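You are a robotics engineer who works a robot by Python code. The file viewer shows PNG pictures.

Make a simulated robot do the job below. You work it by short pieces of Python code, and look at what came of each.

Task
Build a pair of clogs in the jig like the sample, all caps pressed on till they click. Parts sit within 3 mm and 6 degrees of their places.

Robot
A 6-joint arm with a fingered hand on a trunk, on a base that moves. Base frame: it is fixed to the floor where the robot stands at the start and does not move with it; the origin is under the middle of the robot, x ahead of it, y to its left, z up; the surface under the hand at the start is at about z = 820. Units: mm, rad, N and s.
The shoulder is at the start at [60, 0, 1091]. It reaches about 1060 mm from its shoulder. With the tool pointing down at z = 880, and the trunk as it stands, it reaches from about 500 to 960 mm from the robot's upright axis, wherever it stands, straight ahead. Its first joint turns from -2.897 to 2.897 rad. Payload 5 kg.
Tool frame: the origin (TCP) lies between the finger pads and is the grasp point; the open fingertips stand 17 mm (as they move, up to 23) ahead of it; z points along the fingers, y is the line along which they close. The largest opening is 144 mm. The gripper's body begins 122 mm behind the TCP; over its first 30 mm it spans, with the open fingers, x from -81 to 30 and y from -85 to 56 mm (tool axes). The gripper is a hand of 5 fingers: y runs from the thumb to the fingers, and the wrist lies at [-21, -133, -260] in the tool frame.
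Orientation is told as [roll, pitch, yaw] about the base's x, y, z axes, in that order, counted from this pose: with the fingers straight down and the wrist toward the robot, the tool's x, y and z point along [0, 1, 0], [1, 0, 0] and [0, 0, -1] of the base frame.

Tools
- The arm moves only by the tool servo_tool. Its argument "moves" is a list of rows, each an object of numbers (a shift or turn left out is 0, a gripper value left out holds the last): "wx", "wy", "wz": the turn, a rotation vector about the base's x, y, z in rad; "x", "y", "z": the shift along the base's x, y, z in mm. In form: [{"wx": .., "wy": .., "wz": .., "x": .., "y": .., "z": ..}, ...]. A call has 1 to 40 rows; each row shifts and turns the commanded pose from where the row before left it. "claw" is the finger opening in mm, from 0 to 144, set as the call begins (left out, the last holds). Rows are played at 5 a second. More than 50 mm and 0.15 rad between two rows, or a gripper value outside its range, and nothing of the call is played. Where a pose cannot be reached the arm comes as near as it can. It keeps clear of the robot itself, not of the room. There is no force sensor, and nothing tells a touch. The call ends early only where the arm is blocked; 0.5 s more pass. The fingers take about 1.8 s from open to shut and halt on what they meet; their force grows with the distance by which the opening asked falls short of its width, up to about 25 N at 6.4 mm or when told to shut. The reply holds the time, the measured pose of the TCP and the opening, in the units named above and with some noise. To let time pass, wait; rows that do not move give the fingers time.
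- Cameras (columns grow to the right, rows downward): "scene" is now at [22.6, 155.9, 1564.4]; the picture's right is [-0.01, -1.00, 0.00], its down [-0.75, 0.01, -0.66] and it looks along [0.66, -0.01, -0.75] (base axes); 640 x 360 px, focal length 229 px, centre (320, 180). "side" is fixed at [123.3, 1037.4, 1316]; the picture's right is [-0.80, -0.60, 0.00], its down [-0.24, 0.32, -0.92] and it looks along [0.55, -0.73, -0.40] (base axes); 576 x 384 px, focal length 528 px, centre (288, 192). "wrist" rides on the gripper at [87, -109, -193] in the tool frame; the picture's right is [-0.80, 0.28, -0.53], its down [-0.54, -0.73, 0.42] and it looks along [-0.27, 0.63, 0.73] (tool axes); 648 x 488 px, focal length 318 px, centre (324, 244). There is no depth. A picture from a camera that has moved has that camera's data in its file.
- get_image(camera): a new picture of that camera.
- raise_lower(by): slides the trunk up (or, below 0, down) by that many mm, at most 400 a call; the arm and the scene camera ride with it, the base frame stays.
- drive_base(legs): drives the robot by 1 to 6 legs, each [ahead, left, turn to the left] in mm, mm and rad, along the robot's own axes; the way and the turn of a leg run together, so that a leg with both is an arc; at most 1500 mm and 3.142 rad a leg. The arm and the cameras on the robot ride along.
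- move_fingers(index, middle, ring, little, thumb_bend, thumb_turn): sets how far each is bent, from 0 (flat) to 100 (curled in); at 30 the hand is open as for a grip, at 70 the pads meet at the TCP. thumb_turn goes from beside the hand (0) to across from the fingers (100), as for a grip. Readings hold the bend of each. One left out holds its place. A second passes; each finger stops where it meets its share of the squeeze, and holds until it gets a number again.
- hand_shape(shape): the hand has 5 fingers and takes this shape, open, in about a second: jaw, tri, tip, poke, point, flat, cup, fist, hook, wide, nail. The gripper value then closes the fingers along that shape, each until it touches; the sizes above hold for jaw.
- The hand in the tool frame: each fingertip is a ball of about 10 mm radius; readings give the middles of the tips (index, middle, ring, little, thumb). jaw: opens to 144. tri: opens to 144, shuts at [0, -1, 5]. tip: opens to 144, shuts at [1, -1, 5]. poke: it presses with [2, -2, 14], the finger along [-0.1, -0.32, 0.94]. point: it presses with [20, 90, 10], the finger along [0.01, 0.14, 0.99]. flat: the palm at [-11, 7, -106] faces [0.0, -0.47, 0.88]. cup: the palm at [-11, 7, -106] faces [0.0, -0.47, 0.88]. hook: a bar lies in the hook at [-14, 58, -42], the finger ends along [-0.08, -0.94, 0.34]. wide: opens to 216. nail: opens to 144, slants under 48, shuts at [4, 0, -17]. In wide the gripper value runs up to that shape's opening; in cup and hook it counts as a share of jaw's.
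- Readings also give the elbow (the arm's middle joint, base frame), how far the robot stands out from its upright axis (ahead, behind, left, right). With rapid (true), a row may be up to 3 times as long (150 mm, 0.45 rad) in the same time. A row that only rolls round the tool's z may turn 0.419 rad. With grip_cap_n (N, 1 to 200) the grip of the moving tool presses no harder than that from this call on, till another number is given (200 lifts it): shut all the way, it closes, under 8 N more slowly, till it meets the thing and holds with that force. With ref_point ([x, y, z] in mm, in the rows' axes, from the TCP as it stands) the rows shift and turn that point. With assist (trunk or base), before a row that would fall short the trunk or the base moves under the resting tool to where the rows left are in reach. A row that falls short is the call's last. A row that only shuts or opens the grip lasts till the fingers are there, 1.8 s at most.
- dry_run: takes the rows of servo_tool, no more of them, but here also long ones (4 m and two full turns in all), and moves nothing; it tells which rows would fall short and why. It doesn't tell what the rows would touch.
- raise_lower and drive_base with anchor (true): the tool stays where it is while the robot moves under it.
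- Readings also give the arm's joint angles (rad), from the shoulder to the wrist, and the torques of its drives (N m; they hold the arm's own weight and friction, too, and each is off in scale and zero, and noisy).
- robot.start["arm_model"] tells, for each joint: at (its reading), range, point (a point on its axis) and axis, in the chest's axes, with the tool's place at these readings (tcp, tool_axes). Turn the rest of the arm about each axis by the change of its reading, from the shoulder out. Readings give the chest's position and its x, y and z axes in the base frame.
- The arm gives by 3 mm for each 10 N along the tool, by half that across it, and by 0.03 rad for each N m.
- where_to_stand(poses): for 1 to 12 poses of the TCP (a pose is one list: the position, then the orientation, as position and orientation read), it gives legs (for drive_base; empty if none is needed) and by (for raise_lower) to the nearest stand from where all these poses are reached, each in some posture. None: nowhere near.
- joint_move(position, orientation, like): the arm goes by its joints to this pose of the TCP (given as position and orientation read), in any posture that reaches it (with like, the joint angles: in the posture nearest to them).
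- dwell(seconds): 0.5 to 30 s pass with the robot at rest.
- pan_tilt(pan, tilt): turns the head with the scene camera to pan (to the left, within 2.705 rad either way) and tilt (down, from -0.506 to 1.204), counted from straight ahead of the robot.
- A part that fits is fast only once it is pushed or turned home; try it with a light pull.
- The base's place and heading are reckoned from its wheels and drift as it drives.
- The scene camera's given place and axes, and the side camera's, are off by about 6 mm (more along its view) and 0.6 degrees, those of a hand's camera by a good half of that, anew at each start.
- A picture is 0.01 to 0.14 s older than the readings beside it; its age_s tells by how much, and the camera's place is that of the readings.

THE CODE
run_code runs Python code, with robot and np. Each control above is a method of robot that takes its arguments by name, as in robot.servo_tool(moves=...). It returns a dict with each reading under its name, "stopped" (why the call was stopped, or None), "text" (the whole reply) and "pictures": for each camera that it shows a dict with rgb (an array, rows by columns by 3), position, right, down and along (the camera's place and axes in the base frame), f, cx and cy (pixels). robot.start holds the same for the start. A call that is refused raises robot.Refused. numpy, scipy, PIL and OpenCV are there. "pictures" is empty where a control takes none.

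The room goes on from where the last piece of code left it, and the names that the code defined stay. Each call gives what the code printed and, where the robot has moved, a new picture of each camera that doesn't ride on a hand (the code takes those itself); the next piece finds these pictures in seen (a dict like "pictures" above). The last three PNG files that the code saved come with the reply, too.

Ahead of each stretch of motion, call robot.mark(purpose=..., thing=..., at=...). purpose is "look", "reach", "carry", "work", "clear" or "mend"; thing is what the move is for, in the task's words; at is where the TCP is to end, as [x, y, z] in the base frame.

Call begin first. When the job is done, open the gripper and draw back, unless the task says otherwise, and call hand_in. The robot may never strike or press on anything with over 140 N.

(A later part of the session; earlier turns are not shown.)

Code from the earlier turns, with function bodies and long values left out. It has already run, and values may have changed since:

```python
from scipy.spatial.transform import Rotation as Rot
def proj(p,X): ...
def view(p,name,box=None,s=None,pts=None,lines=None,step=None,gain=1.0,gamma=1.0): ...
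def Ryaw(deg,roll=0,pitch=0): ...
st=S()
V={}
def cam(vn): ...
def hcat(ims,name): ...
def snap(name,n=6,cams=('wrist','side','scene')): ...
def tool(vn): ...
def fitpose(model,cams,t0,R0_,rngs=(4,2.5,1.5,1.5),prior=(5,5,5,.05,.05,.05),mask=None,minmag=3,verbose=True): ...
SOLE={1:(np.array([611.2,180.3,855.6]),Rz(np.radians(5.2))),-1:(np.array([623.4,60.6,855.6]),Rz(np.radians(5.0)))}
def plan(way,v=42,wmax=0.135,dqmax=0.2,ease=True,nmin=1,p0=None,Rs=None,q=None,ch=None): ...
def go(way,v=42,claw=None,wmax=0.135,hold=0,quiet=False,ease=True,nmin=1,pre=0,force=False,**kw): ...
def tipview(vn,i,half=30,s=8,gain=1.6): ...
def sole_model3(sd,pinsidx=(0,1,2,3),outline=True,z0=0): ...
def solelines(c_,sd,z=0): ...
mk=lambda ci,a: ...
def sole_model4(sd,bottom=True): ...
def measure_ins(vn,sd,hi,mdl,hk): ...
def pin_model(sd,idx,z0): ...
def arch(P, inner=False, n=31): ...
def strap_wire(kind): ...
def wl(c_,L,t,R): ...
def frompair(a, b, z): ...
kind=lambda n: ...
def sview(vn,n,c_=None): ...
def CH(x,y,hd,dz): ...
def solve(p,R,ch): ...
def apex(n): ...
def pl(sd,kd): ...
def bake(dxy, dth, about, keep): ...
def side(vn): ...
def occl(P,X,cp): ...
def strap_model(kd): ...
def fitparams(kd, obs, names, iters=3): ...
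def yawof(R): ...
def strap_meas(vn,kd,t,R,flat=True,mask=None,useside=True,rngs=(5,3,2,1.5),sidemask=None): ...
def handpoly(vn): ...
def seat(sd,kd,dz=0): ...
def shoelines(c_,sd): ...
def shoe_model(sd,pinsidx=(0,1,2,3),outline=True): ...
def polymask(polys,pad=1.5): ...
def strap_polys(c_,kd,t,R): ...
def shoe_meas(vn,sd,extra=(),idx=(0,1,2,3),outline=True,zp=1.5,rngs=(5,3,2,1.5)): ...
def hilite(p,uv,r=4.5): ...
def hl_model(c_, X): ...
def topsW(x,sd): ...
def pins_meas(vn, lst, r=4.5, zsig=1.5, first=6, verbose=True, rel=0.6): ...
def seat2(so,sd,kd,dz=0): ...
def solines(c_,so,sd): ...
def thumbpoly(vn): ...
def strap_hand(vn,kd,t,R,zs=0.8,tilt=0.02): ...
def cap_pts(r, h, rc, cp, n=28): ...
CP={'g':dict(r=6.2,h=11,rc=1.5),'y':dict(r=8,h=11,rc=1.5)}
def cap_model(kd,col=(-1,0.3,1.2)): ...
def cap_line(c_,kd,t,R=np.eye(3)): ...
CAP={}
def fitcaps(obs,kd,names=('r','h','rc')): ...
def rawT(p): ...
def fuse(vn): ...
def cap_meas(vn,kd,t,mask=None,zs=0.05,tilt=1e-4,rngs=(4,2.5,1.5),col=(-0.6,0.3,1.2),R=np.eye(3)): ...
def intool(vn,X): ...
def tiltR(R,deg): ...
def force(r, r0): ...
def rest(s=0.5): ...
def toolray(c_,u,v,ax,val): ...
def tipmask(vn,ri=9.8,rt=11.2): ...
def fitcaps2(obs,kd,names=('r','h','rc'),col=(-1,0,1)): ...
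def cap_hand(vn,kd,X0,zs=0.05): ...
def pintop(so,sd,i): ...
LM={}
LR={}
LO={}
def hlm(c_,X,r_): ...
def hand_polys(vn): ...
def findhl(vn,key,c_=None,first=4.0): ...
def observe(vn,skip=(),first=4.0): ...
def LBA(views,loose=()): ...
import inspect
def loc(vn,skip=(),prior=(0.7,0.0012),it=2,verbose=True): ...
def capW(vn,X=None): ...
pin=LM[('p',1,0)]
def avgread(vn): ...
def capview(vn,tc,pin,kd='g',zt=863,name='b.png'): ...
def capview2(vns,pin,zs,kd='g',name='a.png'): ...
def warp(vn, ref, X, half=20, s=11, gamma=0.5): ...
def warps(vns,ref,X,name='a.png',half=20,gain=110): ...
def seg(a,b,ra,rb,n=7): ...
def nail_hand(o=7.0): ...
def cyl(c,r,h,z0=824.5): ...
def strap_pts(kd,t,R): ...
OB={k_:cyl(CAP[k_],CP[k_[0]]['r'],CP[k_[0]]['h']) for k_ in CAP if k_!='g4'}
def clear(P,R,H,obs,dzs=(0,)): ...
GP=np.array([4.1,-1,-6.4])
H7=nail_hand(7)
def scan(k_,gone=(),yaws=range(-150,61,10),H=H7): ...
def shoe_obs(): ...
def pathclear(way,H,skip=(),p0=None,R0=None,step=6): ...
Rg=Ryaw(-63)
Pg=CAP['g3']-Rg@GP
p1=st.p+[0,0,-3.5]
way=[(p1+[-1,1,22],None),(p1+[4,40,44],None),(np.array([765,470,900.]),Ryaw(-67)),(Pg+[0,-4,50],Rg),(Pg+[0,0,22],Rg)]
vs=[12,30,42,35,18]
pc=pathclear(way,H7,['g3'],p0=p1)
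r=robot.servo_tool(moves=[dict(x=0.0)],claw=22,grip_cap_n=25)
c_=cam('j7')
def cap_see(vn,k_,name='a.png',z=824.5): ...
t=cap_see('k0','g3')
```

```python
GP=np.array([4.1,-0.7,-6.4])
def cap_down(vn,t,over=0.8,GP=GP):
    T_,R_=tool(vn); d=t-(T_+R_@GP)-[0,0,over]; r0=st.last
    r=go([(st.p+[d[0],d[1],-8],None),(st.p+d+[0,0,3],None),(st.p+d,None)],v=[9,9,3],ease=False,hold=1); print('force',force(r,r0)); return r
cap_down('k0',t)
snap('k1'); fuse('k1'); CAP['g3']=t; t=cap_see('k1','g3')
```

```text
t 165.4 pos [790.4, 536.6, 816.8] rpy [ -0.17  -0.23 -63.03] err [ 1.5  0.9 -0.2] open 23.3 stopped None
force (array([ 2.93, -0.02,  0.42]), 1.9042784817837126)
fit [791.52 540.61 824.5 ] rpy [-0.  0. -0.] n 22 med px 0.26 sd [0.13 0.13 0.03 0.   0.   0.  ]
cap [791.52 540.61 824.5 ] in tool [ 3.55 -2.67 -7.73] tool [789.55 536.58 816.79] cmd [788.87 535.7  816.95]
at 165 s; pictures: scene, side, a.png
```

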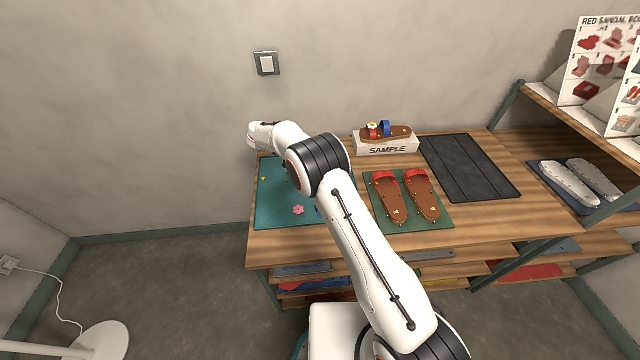

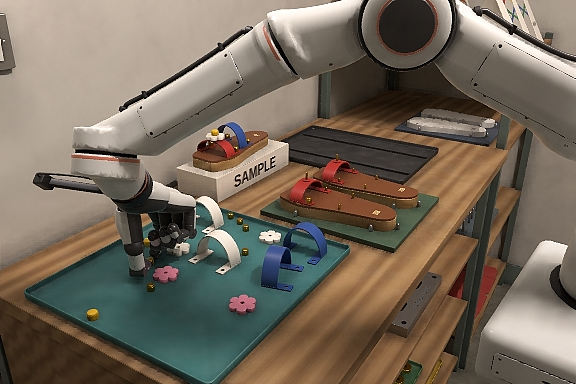

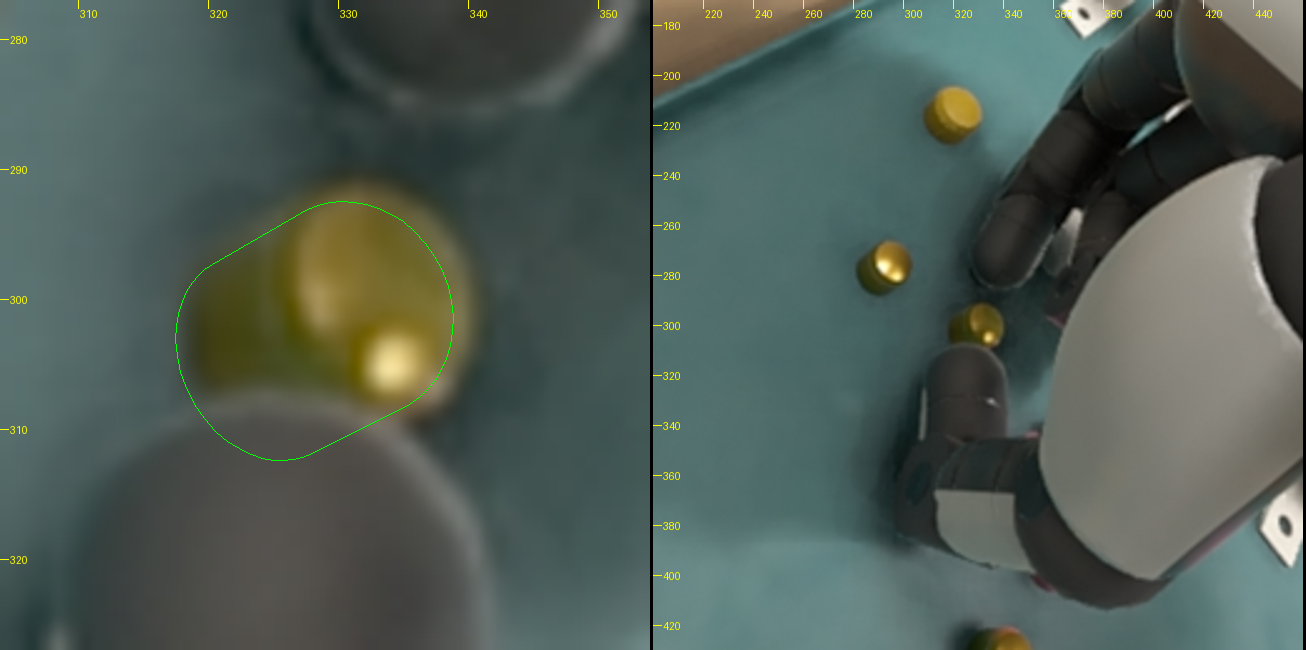

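```python
r=go([(st.p,None)],claw=0,grip_cap_n=5,hold=4)
snap('k2'); fuse('k2'); print(V['k2']['read']['fingertips'],V['k2']['read']['opening'])
c_=cam('k2'); t2=cap_hand('k2','g',np.array([4,-0.7,-7.7])); print(intool('k2',t2))
hcat([view(cam(v),None,(300,270,350,320),14,gamma=0.5,lines=[cap_line(cam(v),'g',t_)]) for v,t_ in(('k2',t2),('j1',capW('j1')))],'a.png')
```

```text
t 167.5 pos [790.1, 536.9, 816.3] rpy [ -0.29  -0.23 -63.03] err [ 1.2  1.2 -0.7] open 9.8 stopped None
[[5.0, 13.8, -16.4], [-11.7, -4.1, -80.0], [-35.2, -8.0, -90.7], [-51.6, -9.2, -98.2], [2.3, -15.6, -17.5]] 9.8
fit [791.93 538.3  823.96] rpy [ 0. -0.  0.] n 11 med px 0.13 sd [0.12 0.21 0.03 0.   0.   0.  ]
[ 2.99 -0.06 -7.69]
at 168 s; pictures: scene, side, a.png
```

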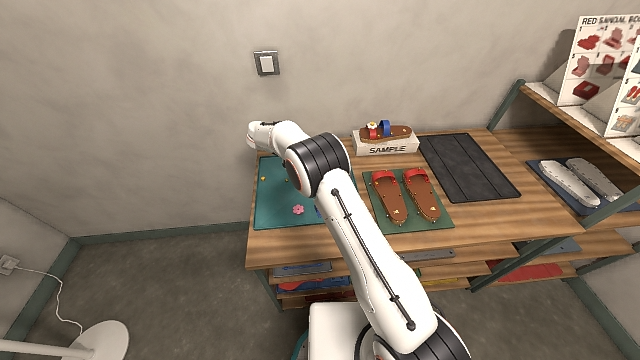

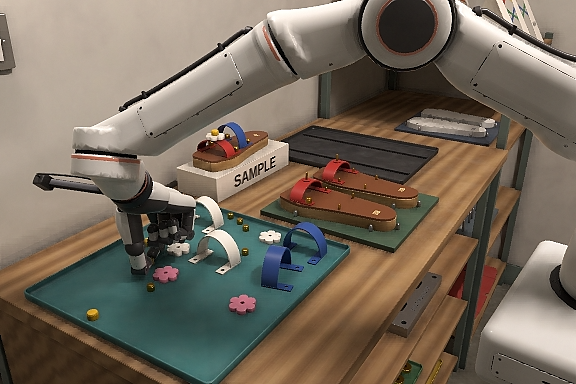

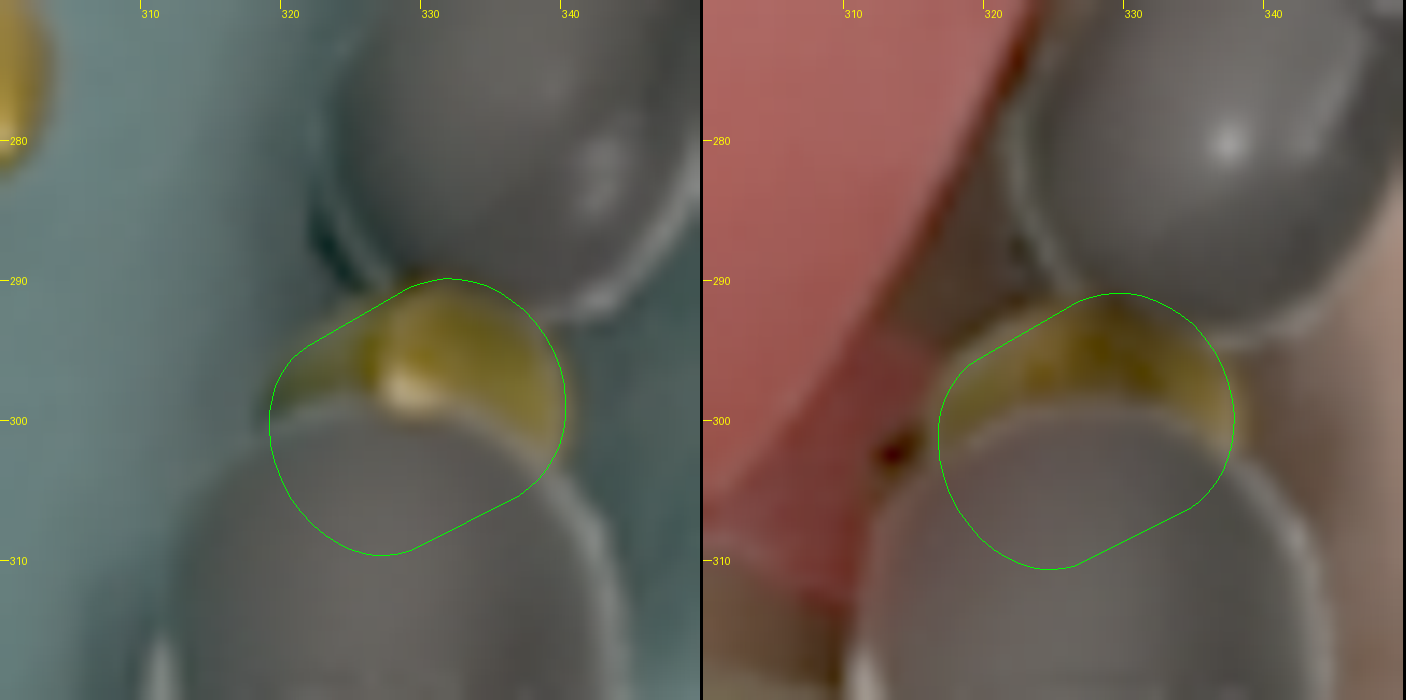

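```python
Xc=intool('k2',t2); OB.pop('g3'); H0=nail_hand(0.5)
OB['red1']=OB['red1']+[1.3,-0.4,0]
def hover_way(key,yaw,dz,off=(0,0,0)):
    R=Ryaw(yaw); return LM[key]+off+[0,0,2+dz]-R@Xc,R
Ph,Rh=hover_way(('p',1,1),-78,27,(1.3,-0.3,0))
way=[(st.p+[0,0,24],None),(st.p+[-10,-25,80],None),(np.array([672,270,918.]),Rh),(Ph+[-3,12,18],None),(Ph,None)]; vs=[8,30,42,38,14]
print(pathclear(way+[(Ph-[0,0,37],None)],H0),plan(way,vs)[3])
robot.mark(purpose='carry',thing='gold cap',at=(Ph-[0,0,37]).tolist())
go(way,v=vs,hold=1)
snap('k3'); loc('k3',skip=[('p',1,i) for i in range(4)]+[('t',1)])
c_=cam('k3'); tc=capW('k3'); pin=LM[('p',1,1)]
view(c_,'a.png',(180,130,480,400),4,gamma=0.7,pts=[proj(c_,hlm(c_,LM[k_],LR[k_])) for k_ in LM],lines=[cap_line(c_,'g',tc)])
```

```text
[(np.float64(8.9), 'fp1'), (np.float64(23.9), 'g2'), (np.float64(41.0), 'w2'), (np.float64(17.4), 'red1'), (np.float64(14.1), 'red1'), (np.float64(0.2), 'red1')] {'n': 17, 'err': np.float64(0.0), 'q6': np.float64(1.01), 'marg': np.float64(0.66), 'q': array([ 0.04,  0.41,  1.9 , -1.14,  1.01,  1.65])}
t 171.9 pos [672.7, 154.3, 891.6] rpy [ -0.23  -0.29 -78.09] err [-0.2  1.5 -0.5] open 9.5 stopped None
loc k3 4 [-0.27  0.45  0.44 -0.    0.    0.02] rms 0.21 []
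at 172 s; pictures: scene, side, a.png
```

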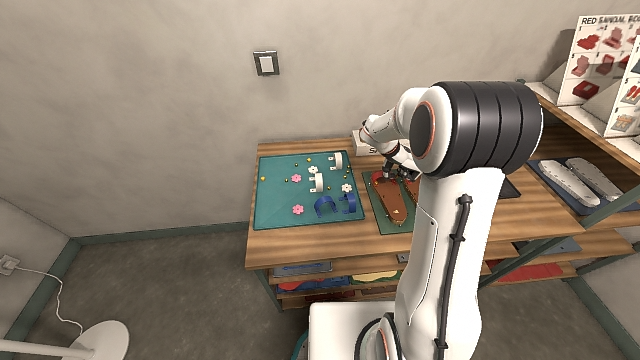

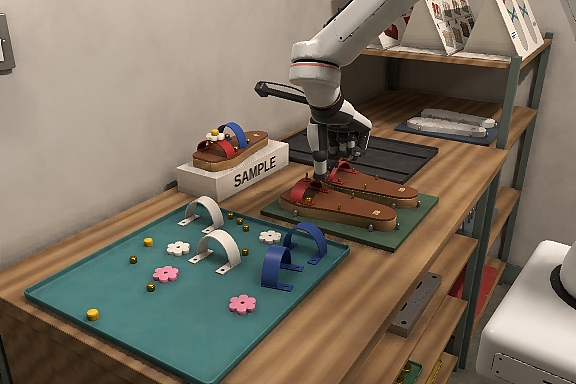

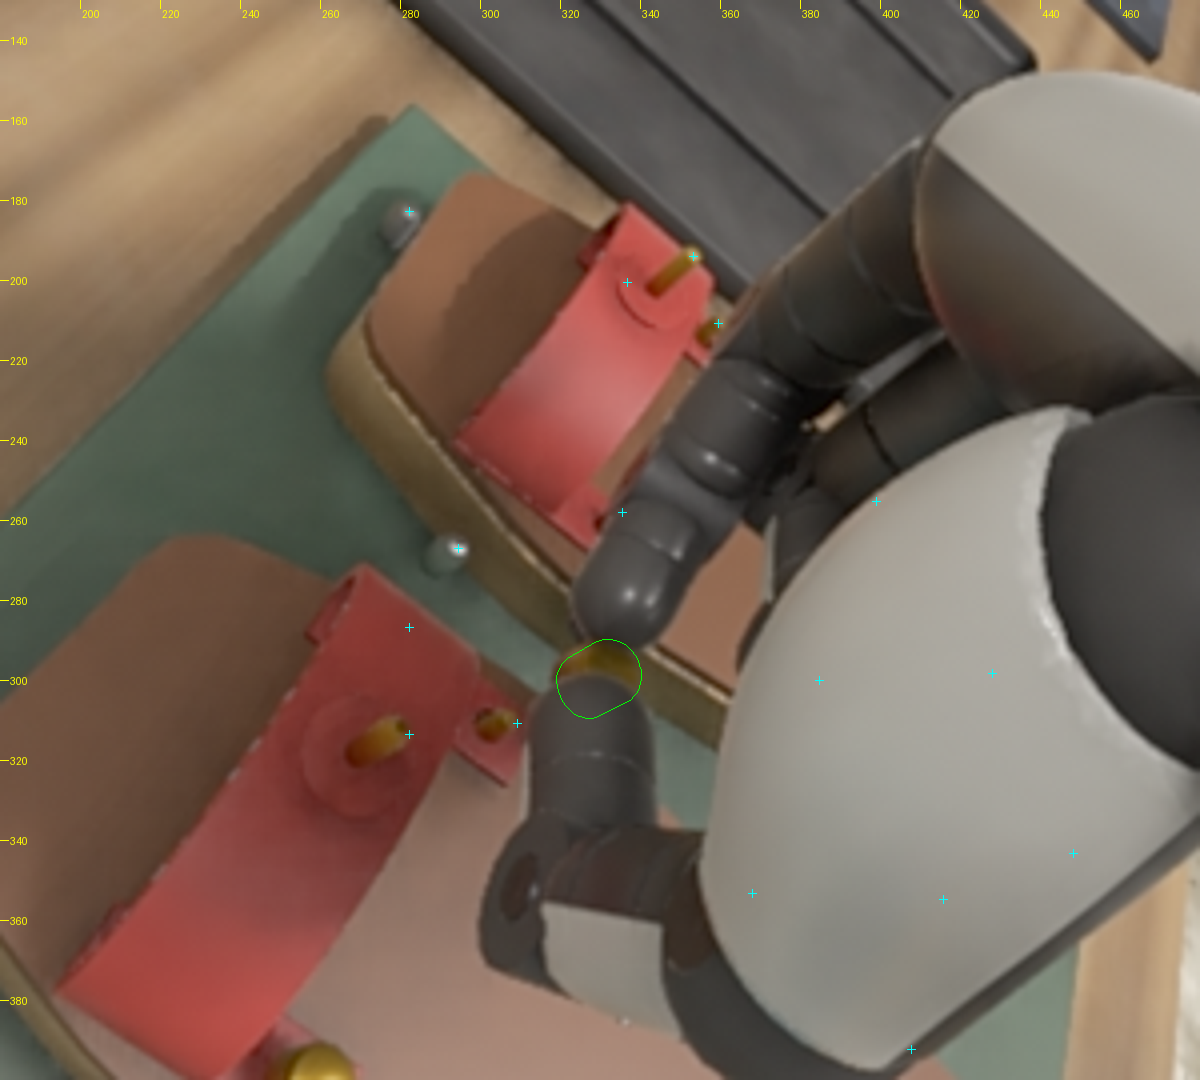

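```python
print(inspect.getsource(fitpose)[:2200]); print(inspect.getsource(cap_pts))
CP['pin']=dict(r=2.0,h=10.0,rc=1.95)
p0=np.r_[pin[:2]+[1.8,-0.5],862.9]
uv=proj(c_,p0+[0,0,5]); a=view(c_,None,(uv[0]-14,uv[1]-14,uv[0]+14,uv[1]+14),24,gamma=0.6,lines=[cap_line(c_,'pin',p0)])
p1=np.r_[LM[('p',1,0)][:2]+[1.5,-0.7],863]
uv=proj(c_,p1+[0,0,5]); b=view(c_,None,(uv[0]-28,uv[1]-28,uv[0]+28,uv[1]+28),12,gamma=0.6,lines=[cap_line(c_,'g',p1)])
hcat([a,b],'a.png')
```

```text
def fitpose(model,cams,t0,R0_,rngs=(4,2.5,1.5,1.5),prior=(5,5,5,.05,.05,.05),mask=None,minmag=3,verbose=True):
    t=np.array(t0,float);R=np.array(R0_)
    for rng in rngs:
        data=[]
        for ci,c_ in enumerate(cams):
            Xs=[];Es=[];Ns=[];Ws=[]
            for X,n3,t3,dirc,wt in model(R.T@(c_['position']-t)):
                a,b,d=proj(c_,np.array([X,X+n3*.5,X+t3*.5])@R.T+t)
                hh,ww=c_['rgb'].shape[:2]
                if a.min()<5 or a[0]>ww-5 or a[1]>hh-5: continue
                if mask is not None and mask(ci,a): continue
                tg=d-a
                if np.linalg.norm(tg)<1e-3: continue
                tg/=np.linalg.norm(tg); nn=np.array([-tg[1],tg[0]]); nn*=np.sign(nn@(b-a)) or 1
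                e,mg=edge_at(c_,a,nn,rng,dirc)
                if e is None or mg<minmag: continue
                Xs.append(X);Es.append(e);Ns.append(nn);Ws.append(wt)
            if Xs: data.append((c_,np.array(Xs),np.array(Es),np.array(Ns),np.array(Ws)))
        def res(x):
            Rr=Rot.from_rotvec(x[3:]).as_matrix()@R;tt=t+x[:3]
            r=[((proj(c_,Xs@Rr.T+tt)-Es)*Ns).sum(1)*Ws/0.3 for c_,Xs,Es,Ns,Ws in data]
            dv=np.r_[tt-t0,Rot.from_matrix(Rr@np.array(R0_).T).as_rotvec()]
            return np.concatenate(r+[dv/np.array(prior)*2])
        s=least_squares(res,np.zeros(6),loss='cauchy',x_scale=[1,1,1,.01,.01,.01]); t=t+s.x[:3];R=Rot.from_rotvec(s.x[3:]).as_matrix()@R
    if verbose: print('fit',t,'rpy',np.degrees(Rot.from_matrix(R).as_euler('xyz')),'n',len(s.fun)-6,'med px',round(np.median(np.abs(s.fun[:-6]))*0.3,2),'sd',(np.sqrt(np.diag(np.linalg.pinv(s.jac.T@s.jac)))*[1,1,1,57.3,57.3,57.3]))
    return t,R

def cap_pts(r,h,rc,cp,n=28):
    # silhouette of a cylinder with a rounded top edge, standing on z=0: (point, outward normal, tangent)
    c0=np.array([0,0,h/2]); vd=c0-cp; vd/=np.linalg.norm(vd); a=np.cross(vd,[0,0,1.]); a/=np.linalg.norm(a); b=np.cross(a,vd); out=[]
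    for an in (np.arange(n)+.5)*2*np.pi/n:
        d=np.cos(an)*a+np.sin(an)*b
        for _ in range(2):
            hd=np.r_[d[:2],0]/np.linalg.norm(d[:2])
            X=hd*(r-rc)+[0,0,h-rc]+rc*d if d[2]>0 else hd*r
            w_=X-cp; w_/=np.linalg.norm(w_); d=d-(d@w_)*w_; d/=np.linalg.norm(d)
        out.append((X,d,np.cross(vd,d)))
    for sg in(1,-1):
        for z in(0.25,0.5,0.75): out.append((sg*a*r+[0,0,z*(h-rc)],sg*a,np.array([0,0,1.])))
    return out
at 172 s; pictures: a.png
```

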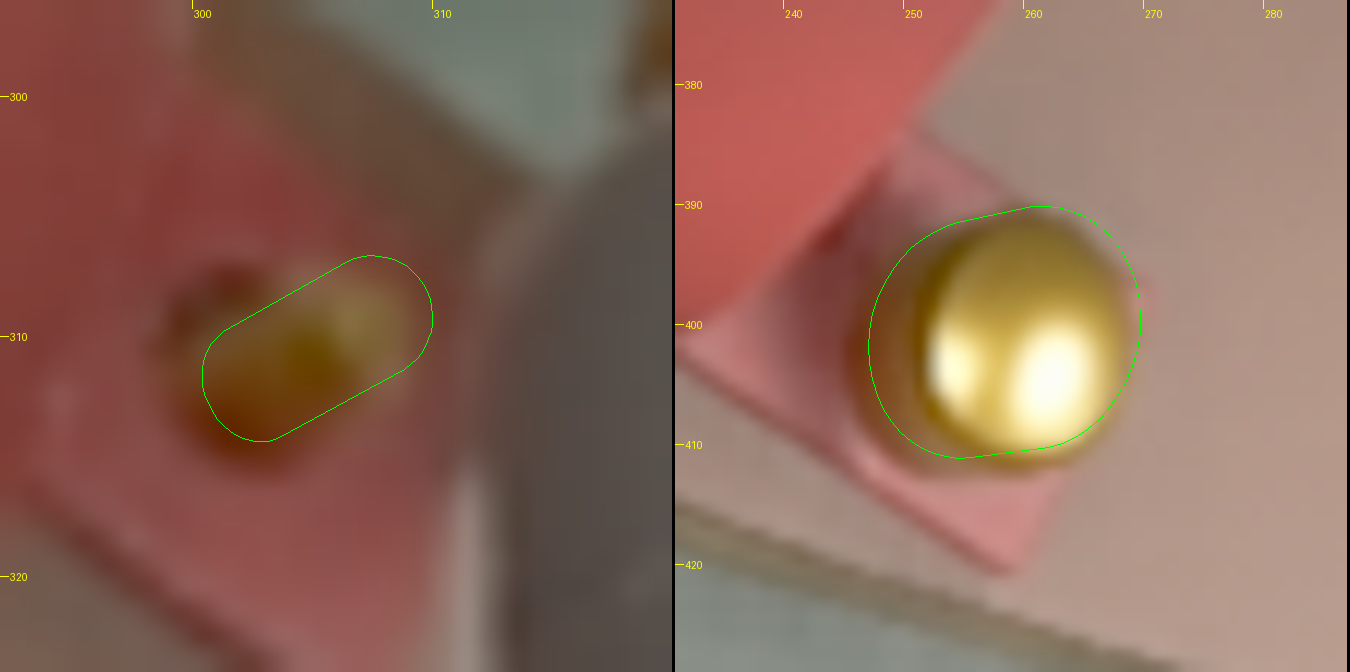

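```python
CP['pin']=dict(r=2.15,h=10.0,rc=2.1)
def pin_model(col=(0.45,-1,0.7),zmin=2.5):
    return lambda cp:[(X,n3,t3,col,1.0) for X,n3,t3 in cap_pts(CP['pin']['r'],CP['pin']['h'],CP['pin']['rc'],cp,36) if X[2]>zmin]
def pin_fit(vn,p0,zs=0.05,col=(0.45,-1,0.7)):
    return fitpose(pin_model(col),[cam(vn)],p0,np.eye(3),mask=tipmask(vn,11,12.5),prior=(3,3,zs,1e-4,1e-4,1e-4),rngs=(2.5,1.8,1.2),minmag=1.5)[0]
pf=pin_fit('k3',p0)
cf,_=fitpose(cap_model('g',(0.1,-0.5,1.2)),[c_],p1,np.eye(3),prior=(3,3,0.05,1e-4,1e-4,1e-4),rngs=(3,2,1.5),minmag=2)
print(pf-pin,cf-LM[('p',1,0)],np.linalg.norm((pf-cf)[:2]))
uv=proj(c_,p0+[0,0,5]); a=view(c_,None,(uv[0]-14,uv[1]-14,uv[0]+14,uv[1]+14),24,gamma=0.6,lines=[cap_line(c_,'pin',pf)])
uv=proj(c_,p1+[0,0,5]); b=view(c_,None,(uv[0]-28,uv[1]-28,uv[0]+28,uv[1]+28),12,gamma=0.6,lines=[cap_line(c_,'g',cf)])
hcat([a,b],'a.png')
t2=cap_hand('k3','g',Xc); print(intool('k3',t2),Xc, 'cap',tc,'pin',pf)
uv=proj(c_,tc); view(c_,'b.png',(uv[0]-25,uv[1]-25,uv[0]+25,uv[1]+25),13,gamma=0.5,lines=[cap_line(c_,'g',tc)])
```

```text
fit [676.96 155.21 862.9 ] rpy [ 0.  0. -0.] n 22 med px 0.2 sd [0.14 0.14 0.03 0.   0.   0.  ]
fit [669.37 228.1  863.  ] rpy [ 0. -0.  0.] n 31 med px 0.48 sd [0.12 0.1  0.03 0.   0.   0.  ]
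[ 2.47  1.39 -7.91] [ 1.29  0.47 -7.91] 73.28871190846726
fit [676.22 156.04 898.82] rpy [ 0. -0.  0.] n 13 med px 0.09 sd [0.09 0.21 0.02 0.   0.   0.  ]
[ 3.91 -0.33 -7.7 ] [ 2.99 -0.06 -7.69] cap [675.38 155.58 898.82] pin [676.96 155.21 862.9 ]
at 172 s; pictures: a.png, b.png
```

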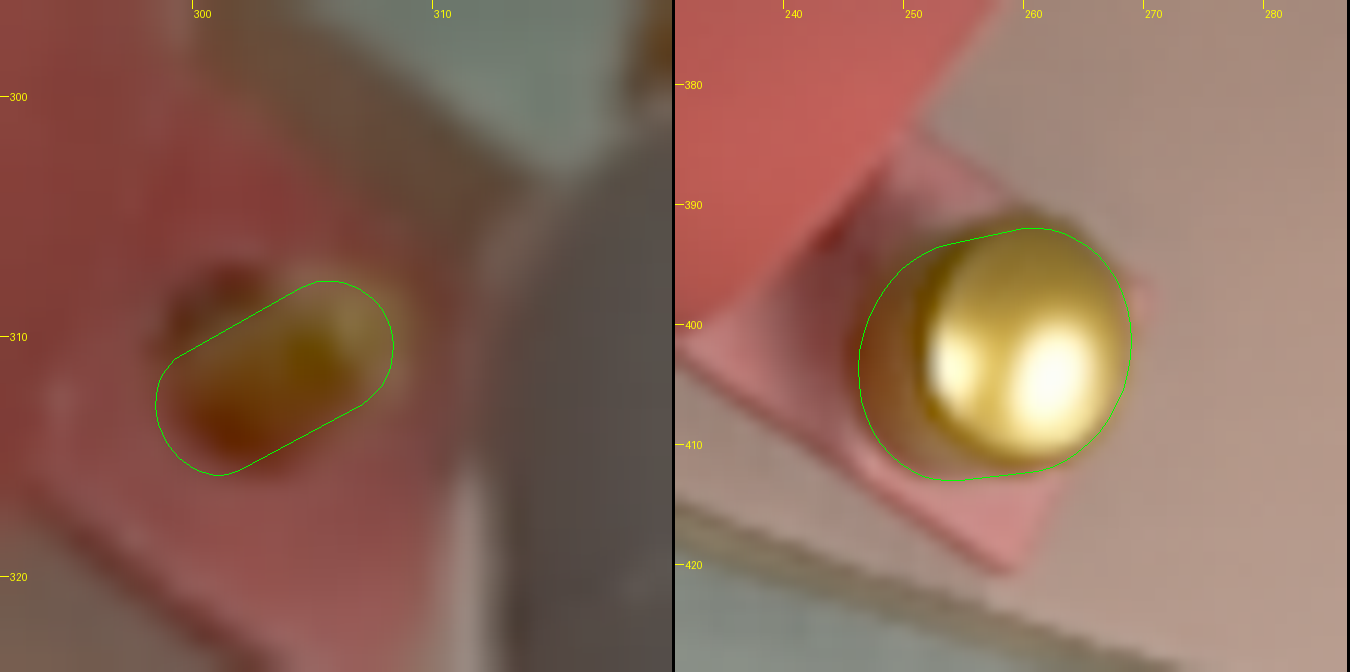

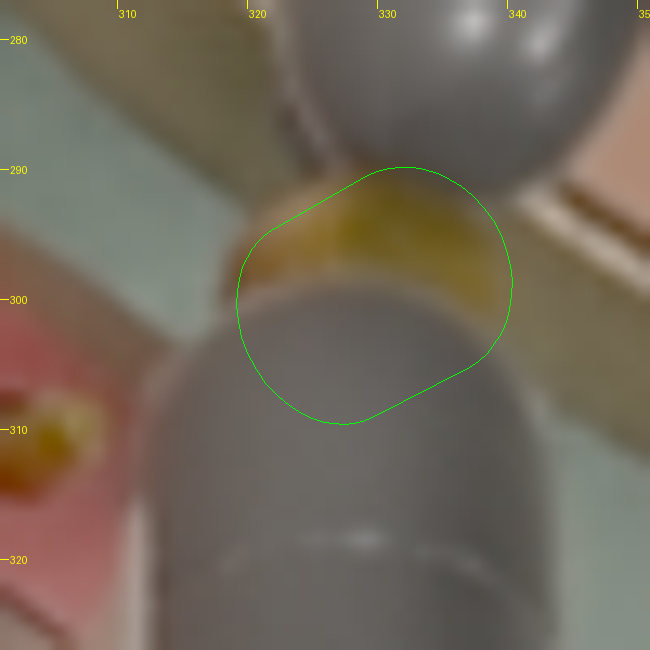

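```python
Xc=np.array([3.7,-0.5,-7.3]); pin=np.array([676.6,154.6,870.9]); LM[('p',1,1)]=pin.copy(); SK=[('p',1,i) for i in range(4)]+[('t',1)]
def to_pin(vn,pin,gap=1.6):
    d=pin+[0,0,2+gap]-capW(vn)
    if d[2]<-8: go([(st.p+[d[0],d[1],d[2]*0.5],None),(st.p+d,None)],v=8,hold=1)
    else: go([(st.p+d,None)],v=8,hold=1)
def at_pin(vn,pin,kd='g',skip=()):
    snap(vn); loc(vn,skip=skip); tc=capW(vn); t2=cap_hand(vn,kd,Xc); print('cap-pin',tc-pin-[0,0,2],'seen',t2-pin-[0,0,2],'open',V[vn]['read']['opening'])
    c_=cam(vn); uv=proj(c_,tc); a=view(c_,None,(uv[0]-25,uv[1]-25,uv[0]+25,uv[1]+25),13,gamma=0.5,lines=[cap_line(c_,kd,tc),cap_line(c_,'pin',pin-[0,0,8])])
    b=view(c_,None,(200,170,460,430),2.5,gamma=0.8,pts=[LO[vn][k_] for k_ in LO[vn]]); hcat([a,b],'a.png'); return tc
to_pin('k3',pin); tc=at_pin('k4',pin,skip=SK)
```

```text
t 173.3 pos [674.2, 152.8, 868.6] rpy [ -0.23  -0.29 -78.09] err [0.7 1.5 0.4] open 9.5 stopped None
loc k4 5 [ 0.08  0.37  0.49 -0.    0.   -0.03] rms 0.37 [(('j', 1, 'fo'), [-0.2, 0.8])]
fit [676.59 154.17 875.11] rpy [ 0. -0.  0.] n 9 med px 0.2 sd [0.16 0.32 0.02 0.   0.   0.  ]
cap-pin [-0.06 -0.04  2.21] seen [-0.01 -0.43  2.21] open 9.5
at 173 s; pictures: scene, side, a.png
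```

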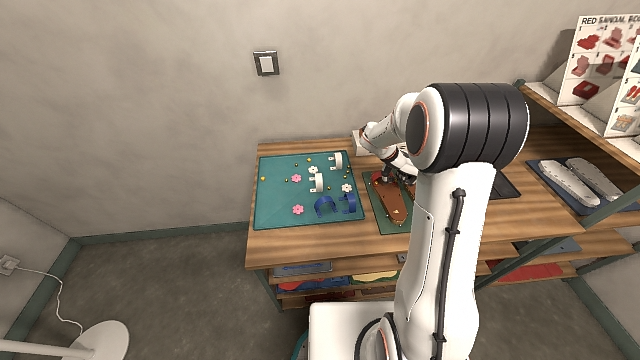

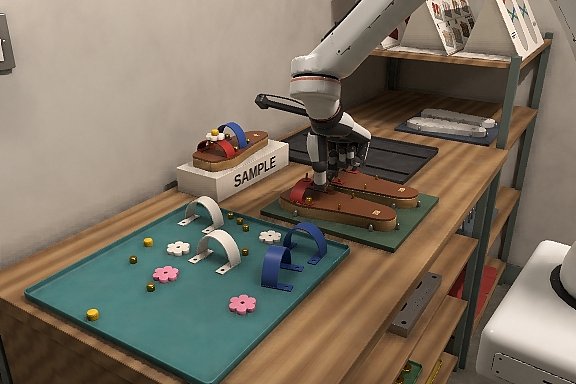

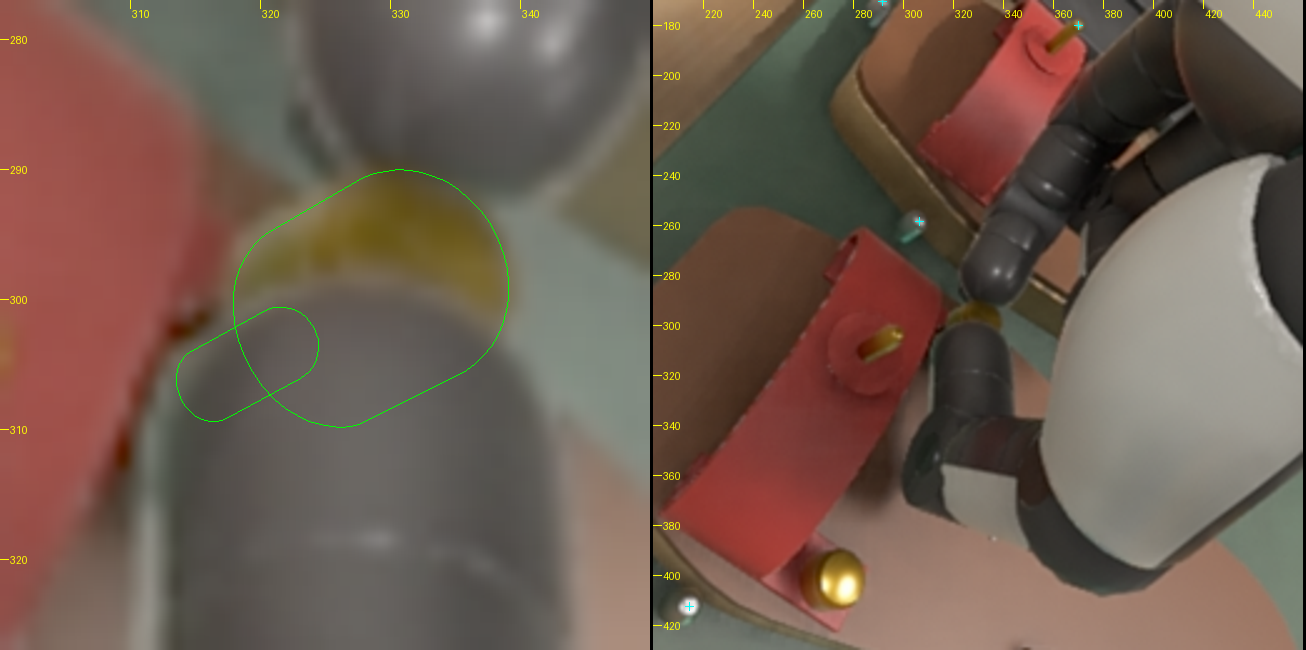

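```python
r0=st.last
robot.mark(purpose='work',thing='gold cap',at=(st.p-[0,0,12]).tolist())
r=go([(st.p+[0,0.1,-8.0],None)],v=2.7,ease=False,hold=1); print('force',force(r,r0), r['fingertips'][0],r['fingertips'][4])
tc=at_pin('k5',pin,skip=SK)
```

```text
t 174.2 pos [675.5, 153.2, 859.8] rpy [ -0.23  -0.29 -78.09] err [ 2.   1.8 -0.4] open 9.5 stopped None
force (array([ 2.68, -1.47, -2.03]), -0.017438407096223314) [5.0, 13.8, -16.4] [2.3, -15.6, -17.5]
loc k5 5 [-0.19  0.21  0.8  -0.01 -0.   -0.03] rms 0.42 [(('j', 1, 'fo'), [-0.4, 0.9])]
fit [675.95 154.49 866.41] rpy [-0. -0. -0.] n 4 med px 0.06 sd [0.27 0.41 0.02 0.   0.   0.  ]
cap-pin [ 0.34 -0.28 -6.49] seen [-0.65 -0.11 -6.49] open 9.5
at 174 s; pictures: scene, side, a.png
```

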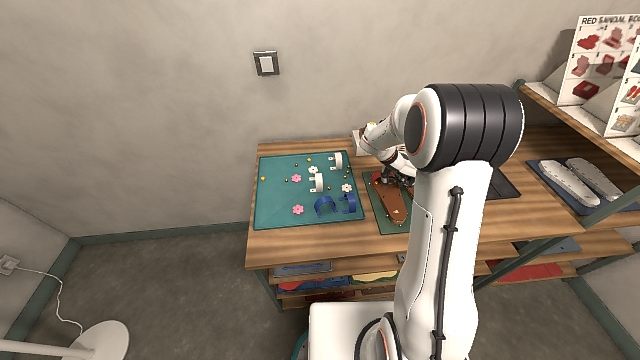

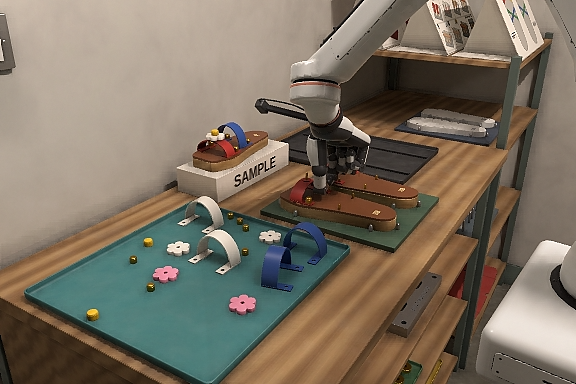

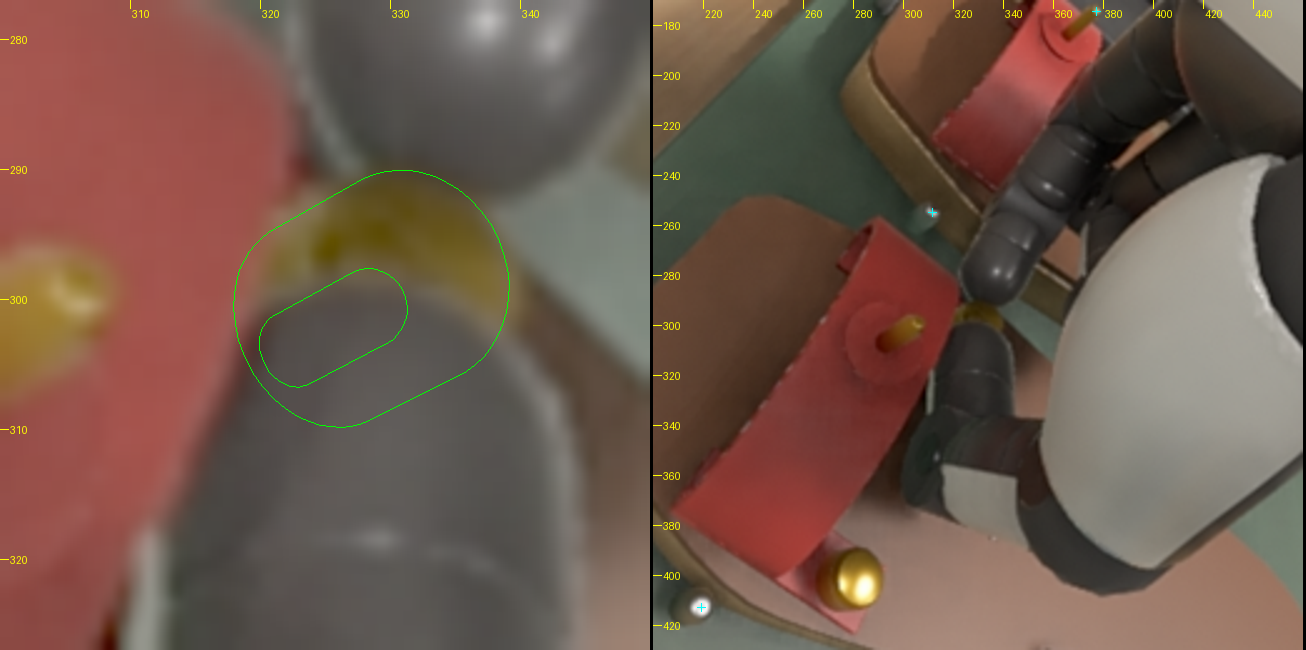

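```python
r=go([(st.p+[-0.2,0.2,-8.2],None)],v=1.7,ease=False,hold=1,claw=0,grip_cap_n=20); print('force',force(r,r0), r['fingertips'][0],r['fingertips'][4])
tc=at_pin('k6',pin,skip=SK); print('cmd',st.p,'tool',tool('k6')[0])
```

```text
t 175.5 pos [674.2, 154.0, 856.9] rpy [  0.11  -0.46 -78.15] err [0.9 2.4 4.9] open 8.5 stopped None
force (array([ 1.36, -0.62,  8.88]), 9.897163059864495) [4.7, 12.7, -15.9] [4.1, -14.9, -18.7]
loc k6 5 [ 0.04 -0.44  0.91 -0.03 -0.01 -0.01] rms 0.34 [(('j', 1, 'fo'), [-0.2, 0.7])]
fit [673.98 154.42 864.89] rpy [-0. -0. -0.] n 2 med px 0.08 sd [0.97 0.85 0.02 0.   0.   0.  ]
cap-pin [ 0.29 -0.36 -8.01] seen [-2.62 -0.18 -8.01] open 8.5
cmd [673.29 151.58 851.99] tool [673.39 152.94 857.59]
at 176 s; pictures: scene, side, a.png
```

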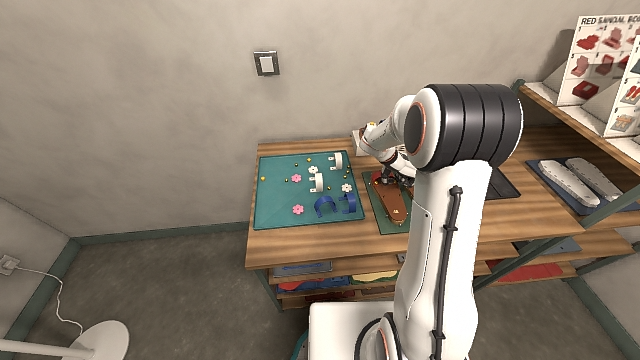

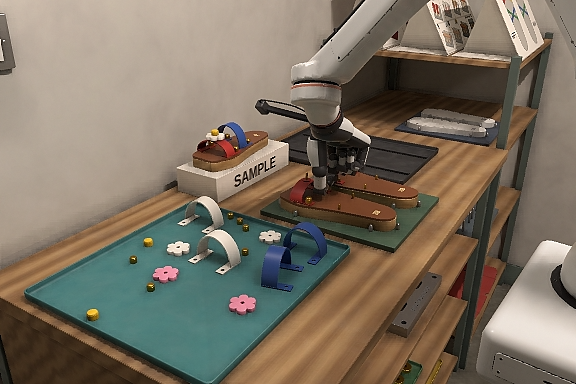

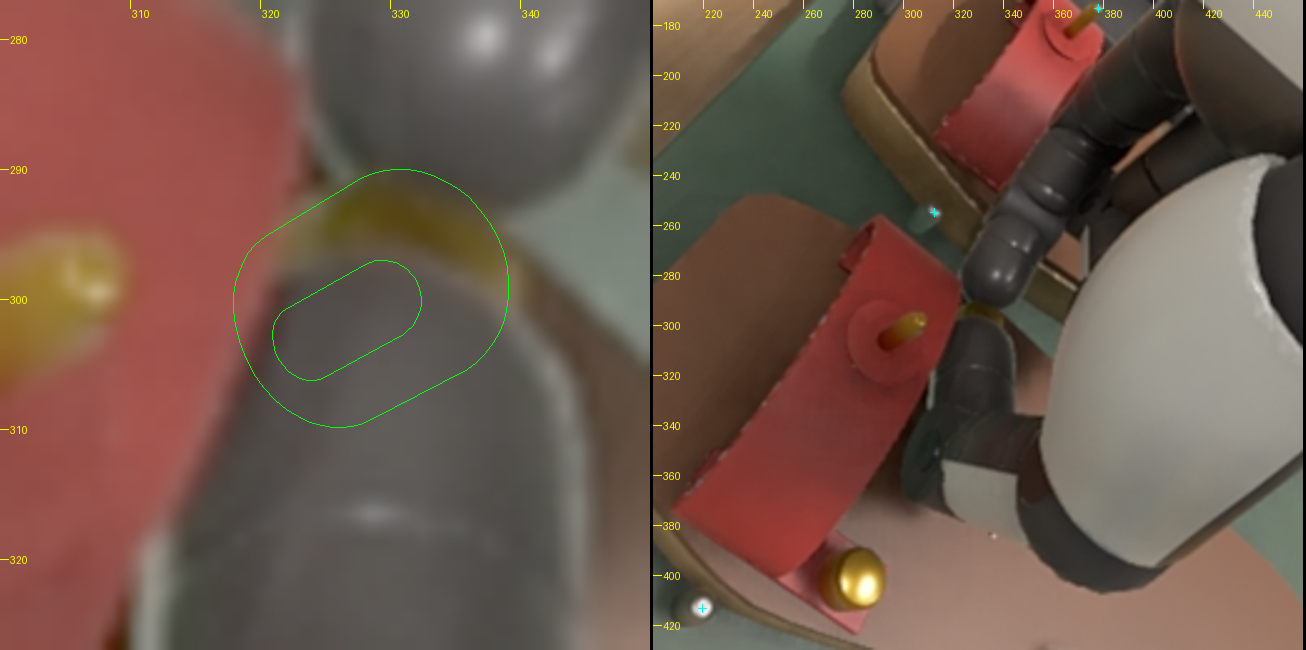

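```python
r=go([(st.p+[0,0,-3.5],None)],v=1.2,ease=False,hold=1); print('force',force(r,r0), r['fingertips'][0],r['fingertips'][4])
tc=at_pin('k7',pin,skip=SK); print('cmd',st.p,'tool',tool('k7')[0])
warps(['k5','k6','k7'],'k6',pin+[0,0,2],'b.png')
```

```text
t 176.4 pos [675.6, 153.5, 857.8] rpy [  0.23  -0.57 -78.15] err [2.3 1.9 9.3] open 9.7 stopped None
force (array([-0.  , -1.2 , 14.37]), 14.429701910482134) [5.6, 12.8, -16.3] [4.5, -15.1, -19.3]
loc k7 5 [-0.11 -0.47  0.1  -0.01  0.   -0.01] rms 0.3 []
fit [674.61 154.   864.25] rpy [ 0. -0. -0.] n 3 med px 0.03 sd [0.57 0.4  0.02 0.   0.   0.  ]
cap-pin [ 0.81 -0.21 -8.65] seen [-1.99 -0.6  -8.65] open 9.7
cmd [673.29 151.58 848.49] tool [673.91 153.09 856.94]
at 176 s; pictures: scene, side, a.png, b.png
```

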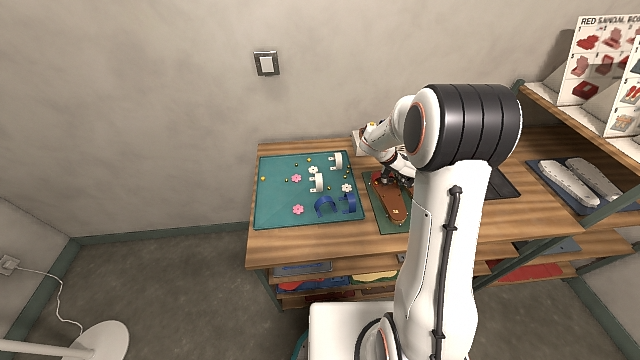

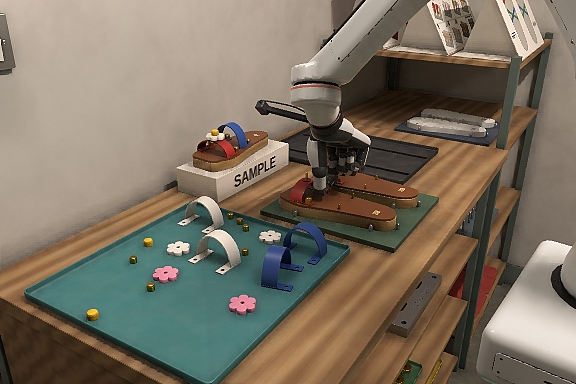

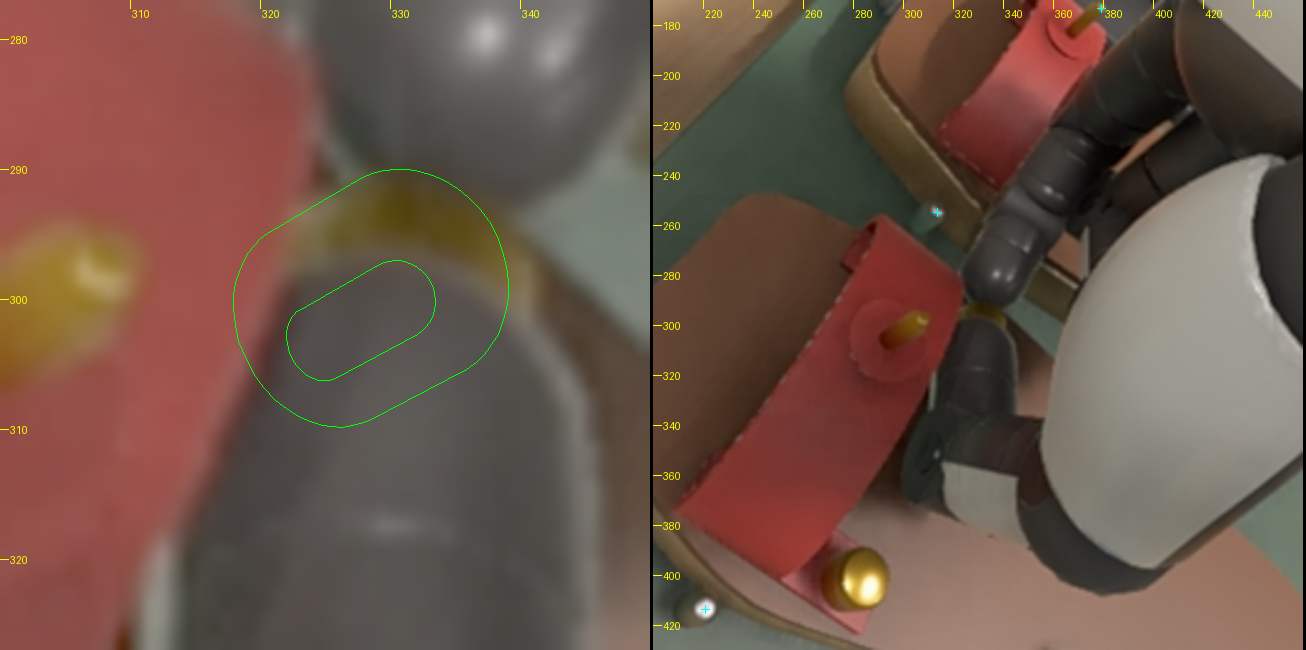

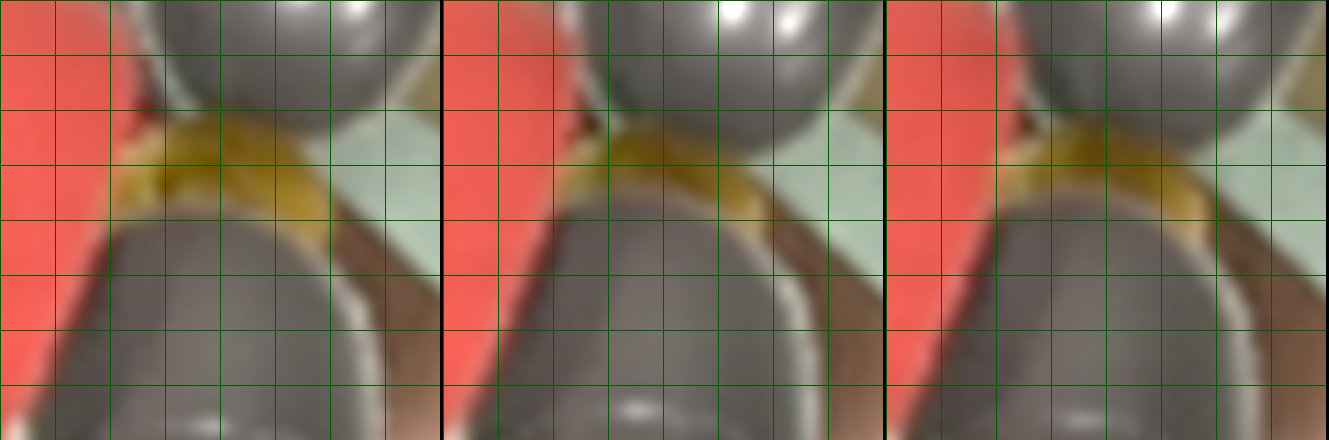

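```python
r=go([(st.p+[0,0,8.5+4.5],None)],v=4.4,ease=False,hold=1,claw=0,grip_cap_n=6); print('force',force(r,r0), r['fingertips'][0],r['fingertips'][4])
tc=at_pin('k8',pin,skip=SK); print('cmd',st.p,'tool',tool('k8')[0])
warps(['k5','k7','k8'],'k6',pin+[0,0,2],'b.png')
hcat([view(side(v_),None,(280,165,350,225),6.6,gamma=0.7) for v_ in('k5','k7','k8')],'c.png')
```

```text
t 177.6 pos [674.0, 154.0, 861.4] rpy [ -0.17  -0.23 -78.04] err [ 0.7  2.4 -0.1] open 6.3 stopped None
force (array([ 2.56, -1.18, -3.64]), -1.74387562072705) [4.8, 13.2, -15.9] [3.2, -15.4, -18.1]
loc k8 5 [ 0.1  -0.6   0.32 -0.02 -0.02 -0.  ] rms 0.32 [(('j', 1, 'toe'), [0.3, -0.7])]
fit [675.68 156.05 867.66] rpy [-0. -0. -0.] n 2 med px 0.15 sd [0.94 1.46 0.03 0.   0.   0.  ]
cap-pin [-0.37  0.02 -5.24] seen [-0.92  1.45 -5.24] open 6.3
cmd [673.29 151.58 861.49] tool [672.68 153.33 860.38]
at 178 s; pictures: scene, side, a.png, b.png, c.png
```

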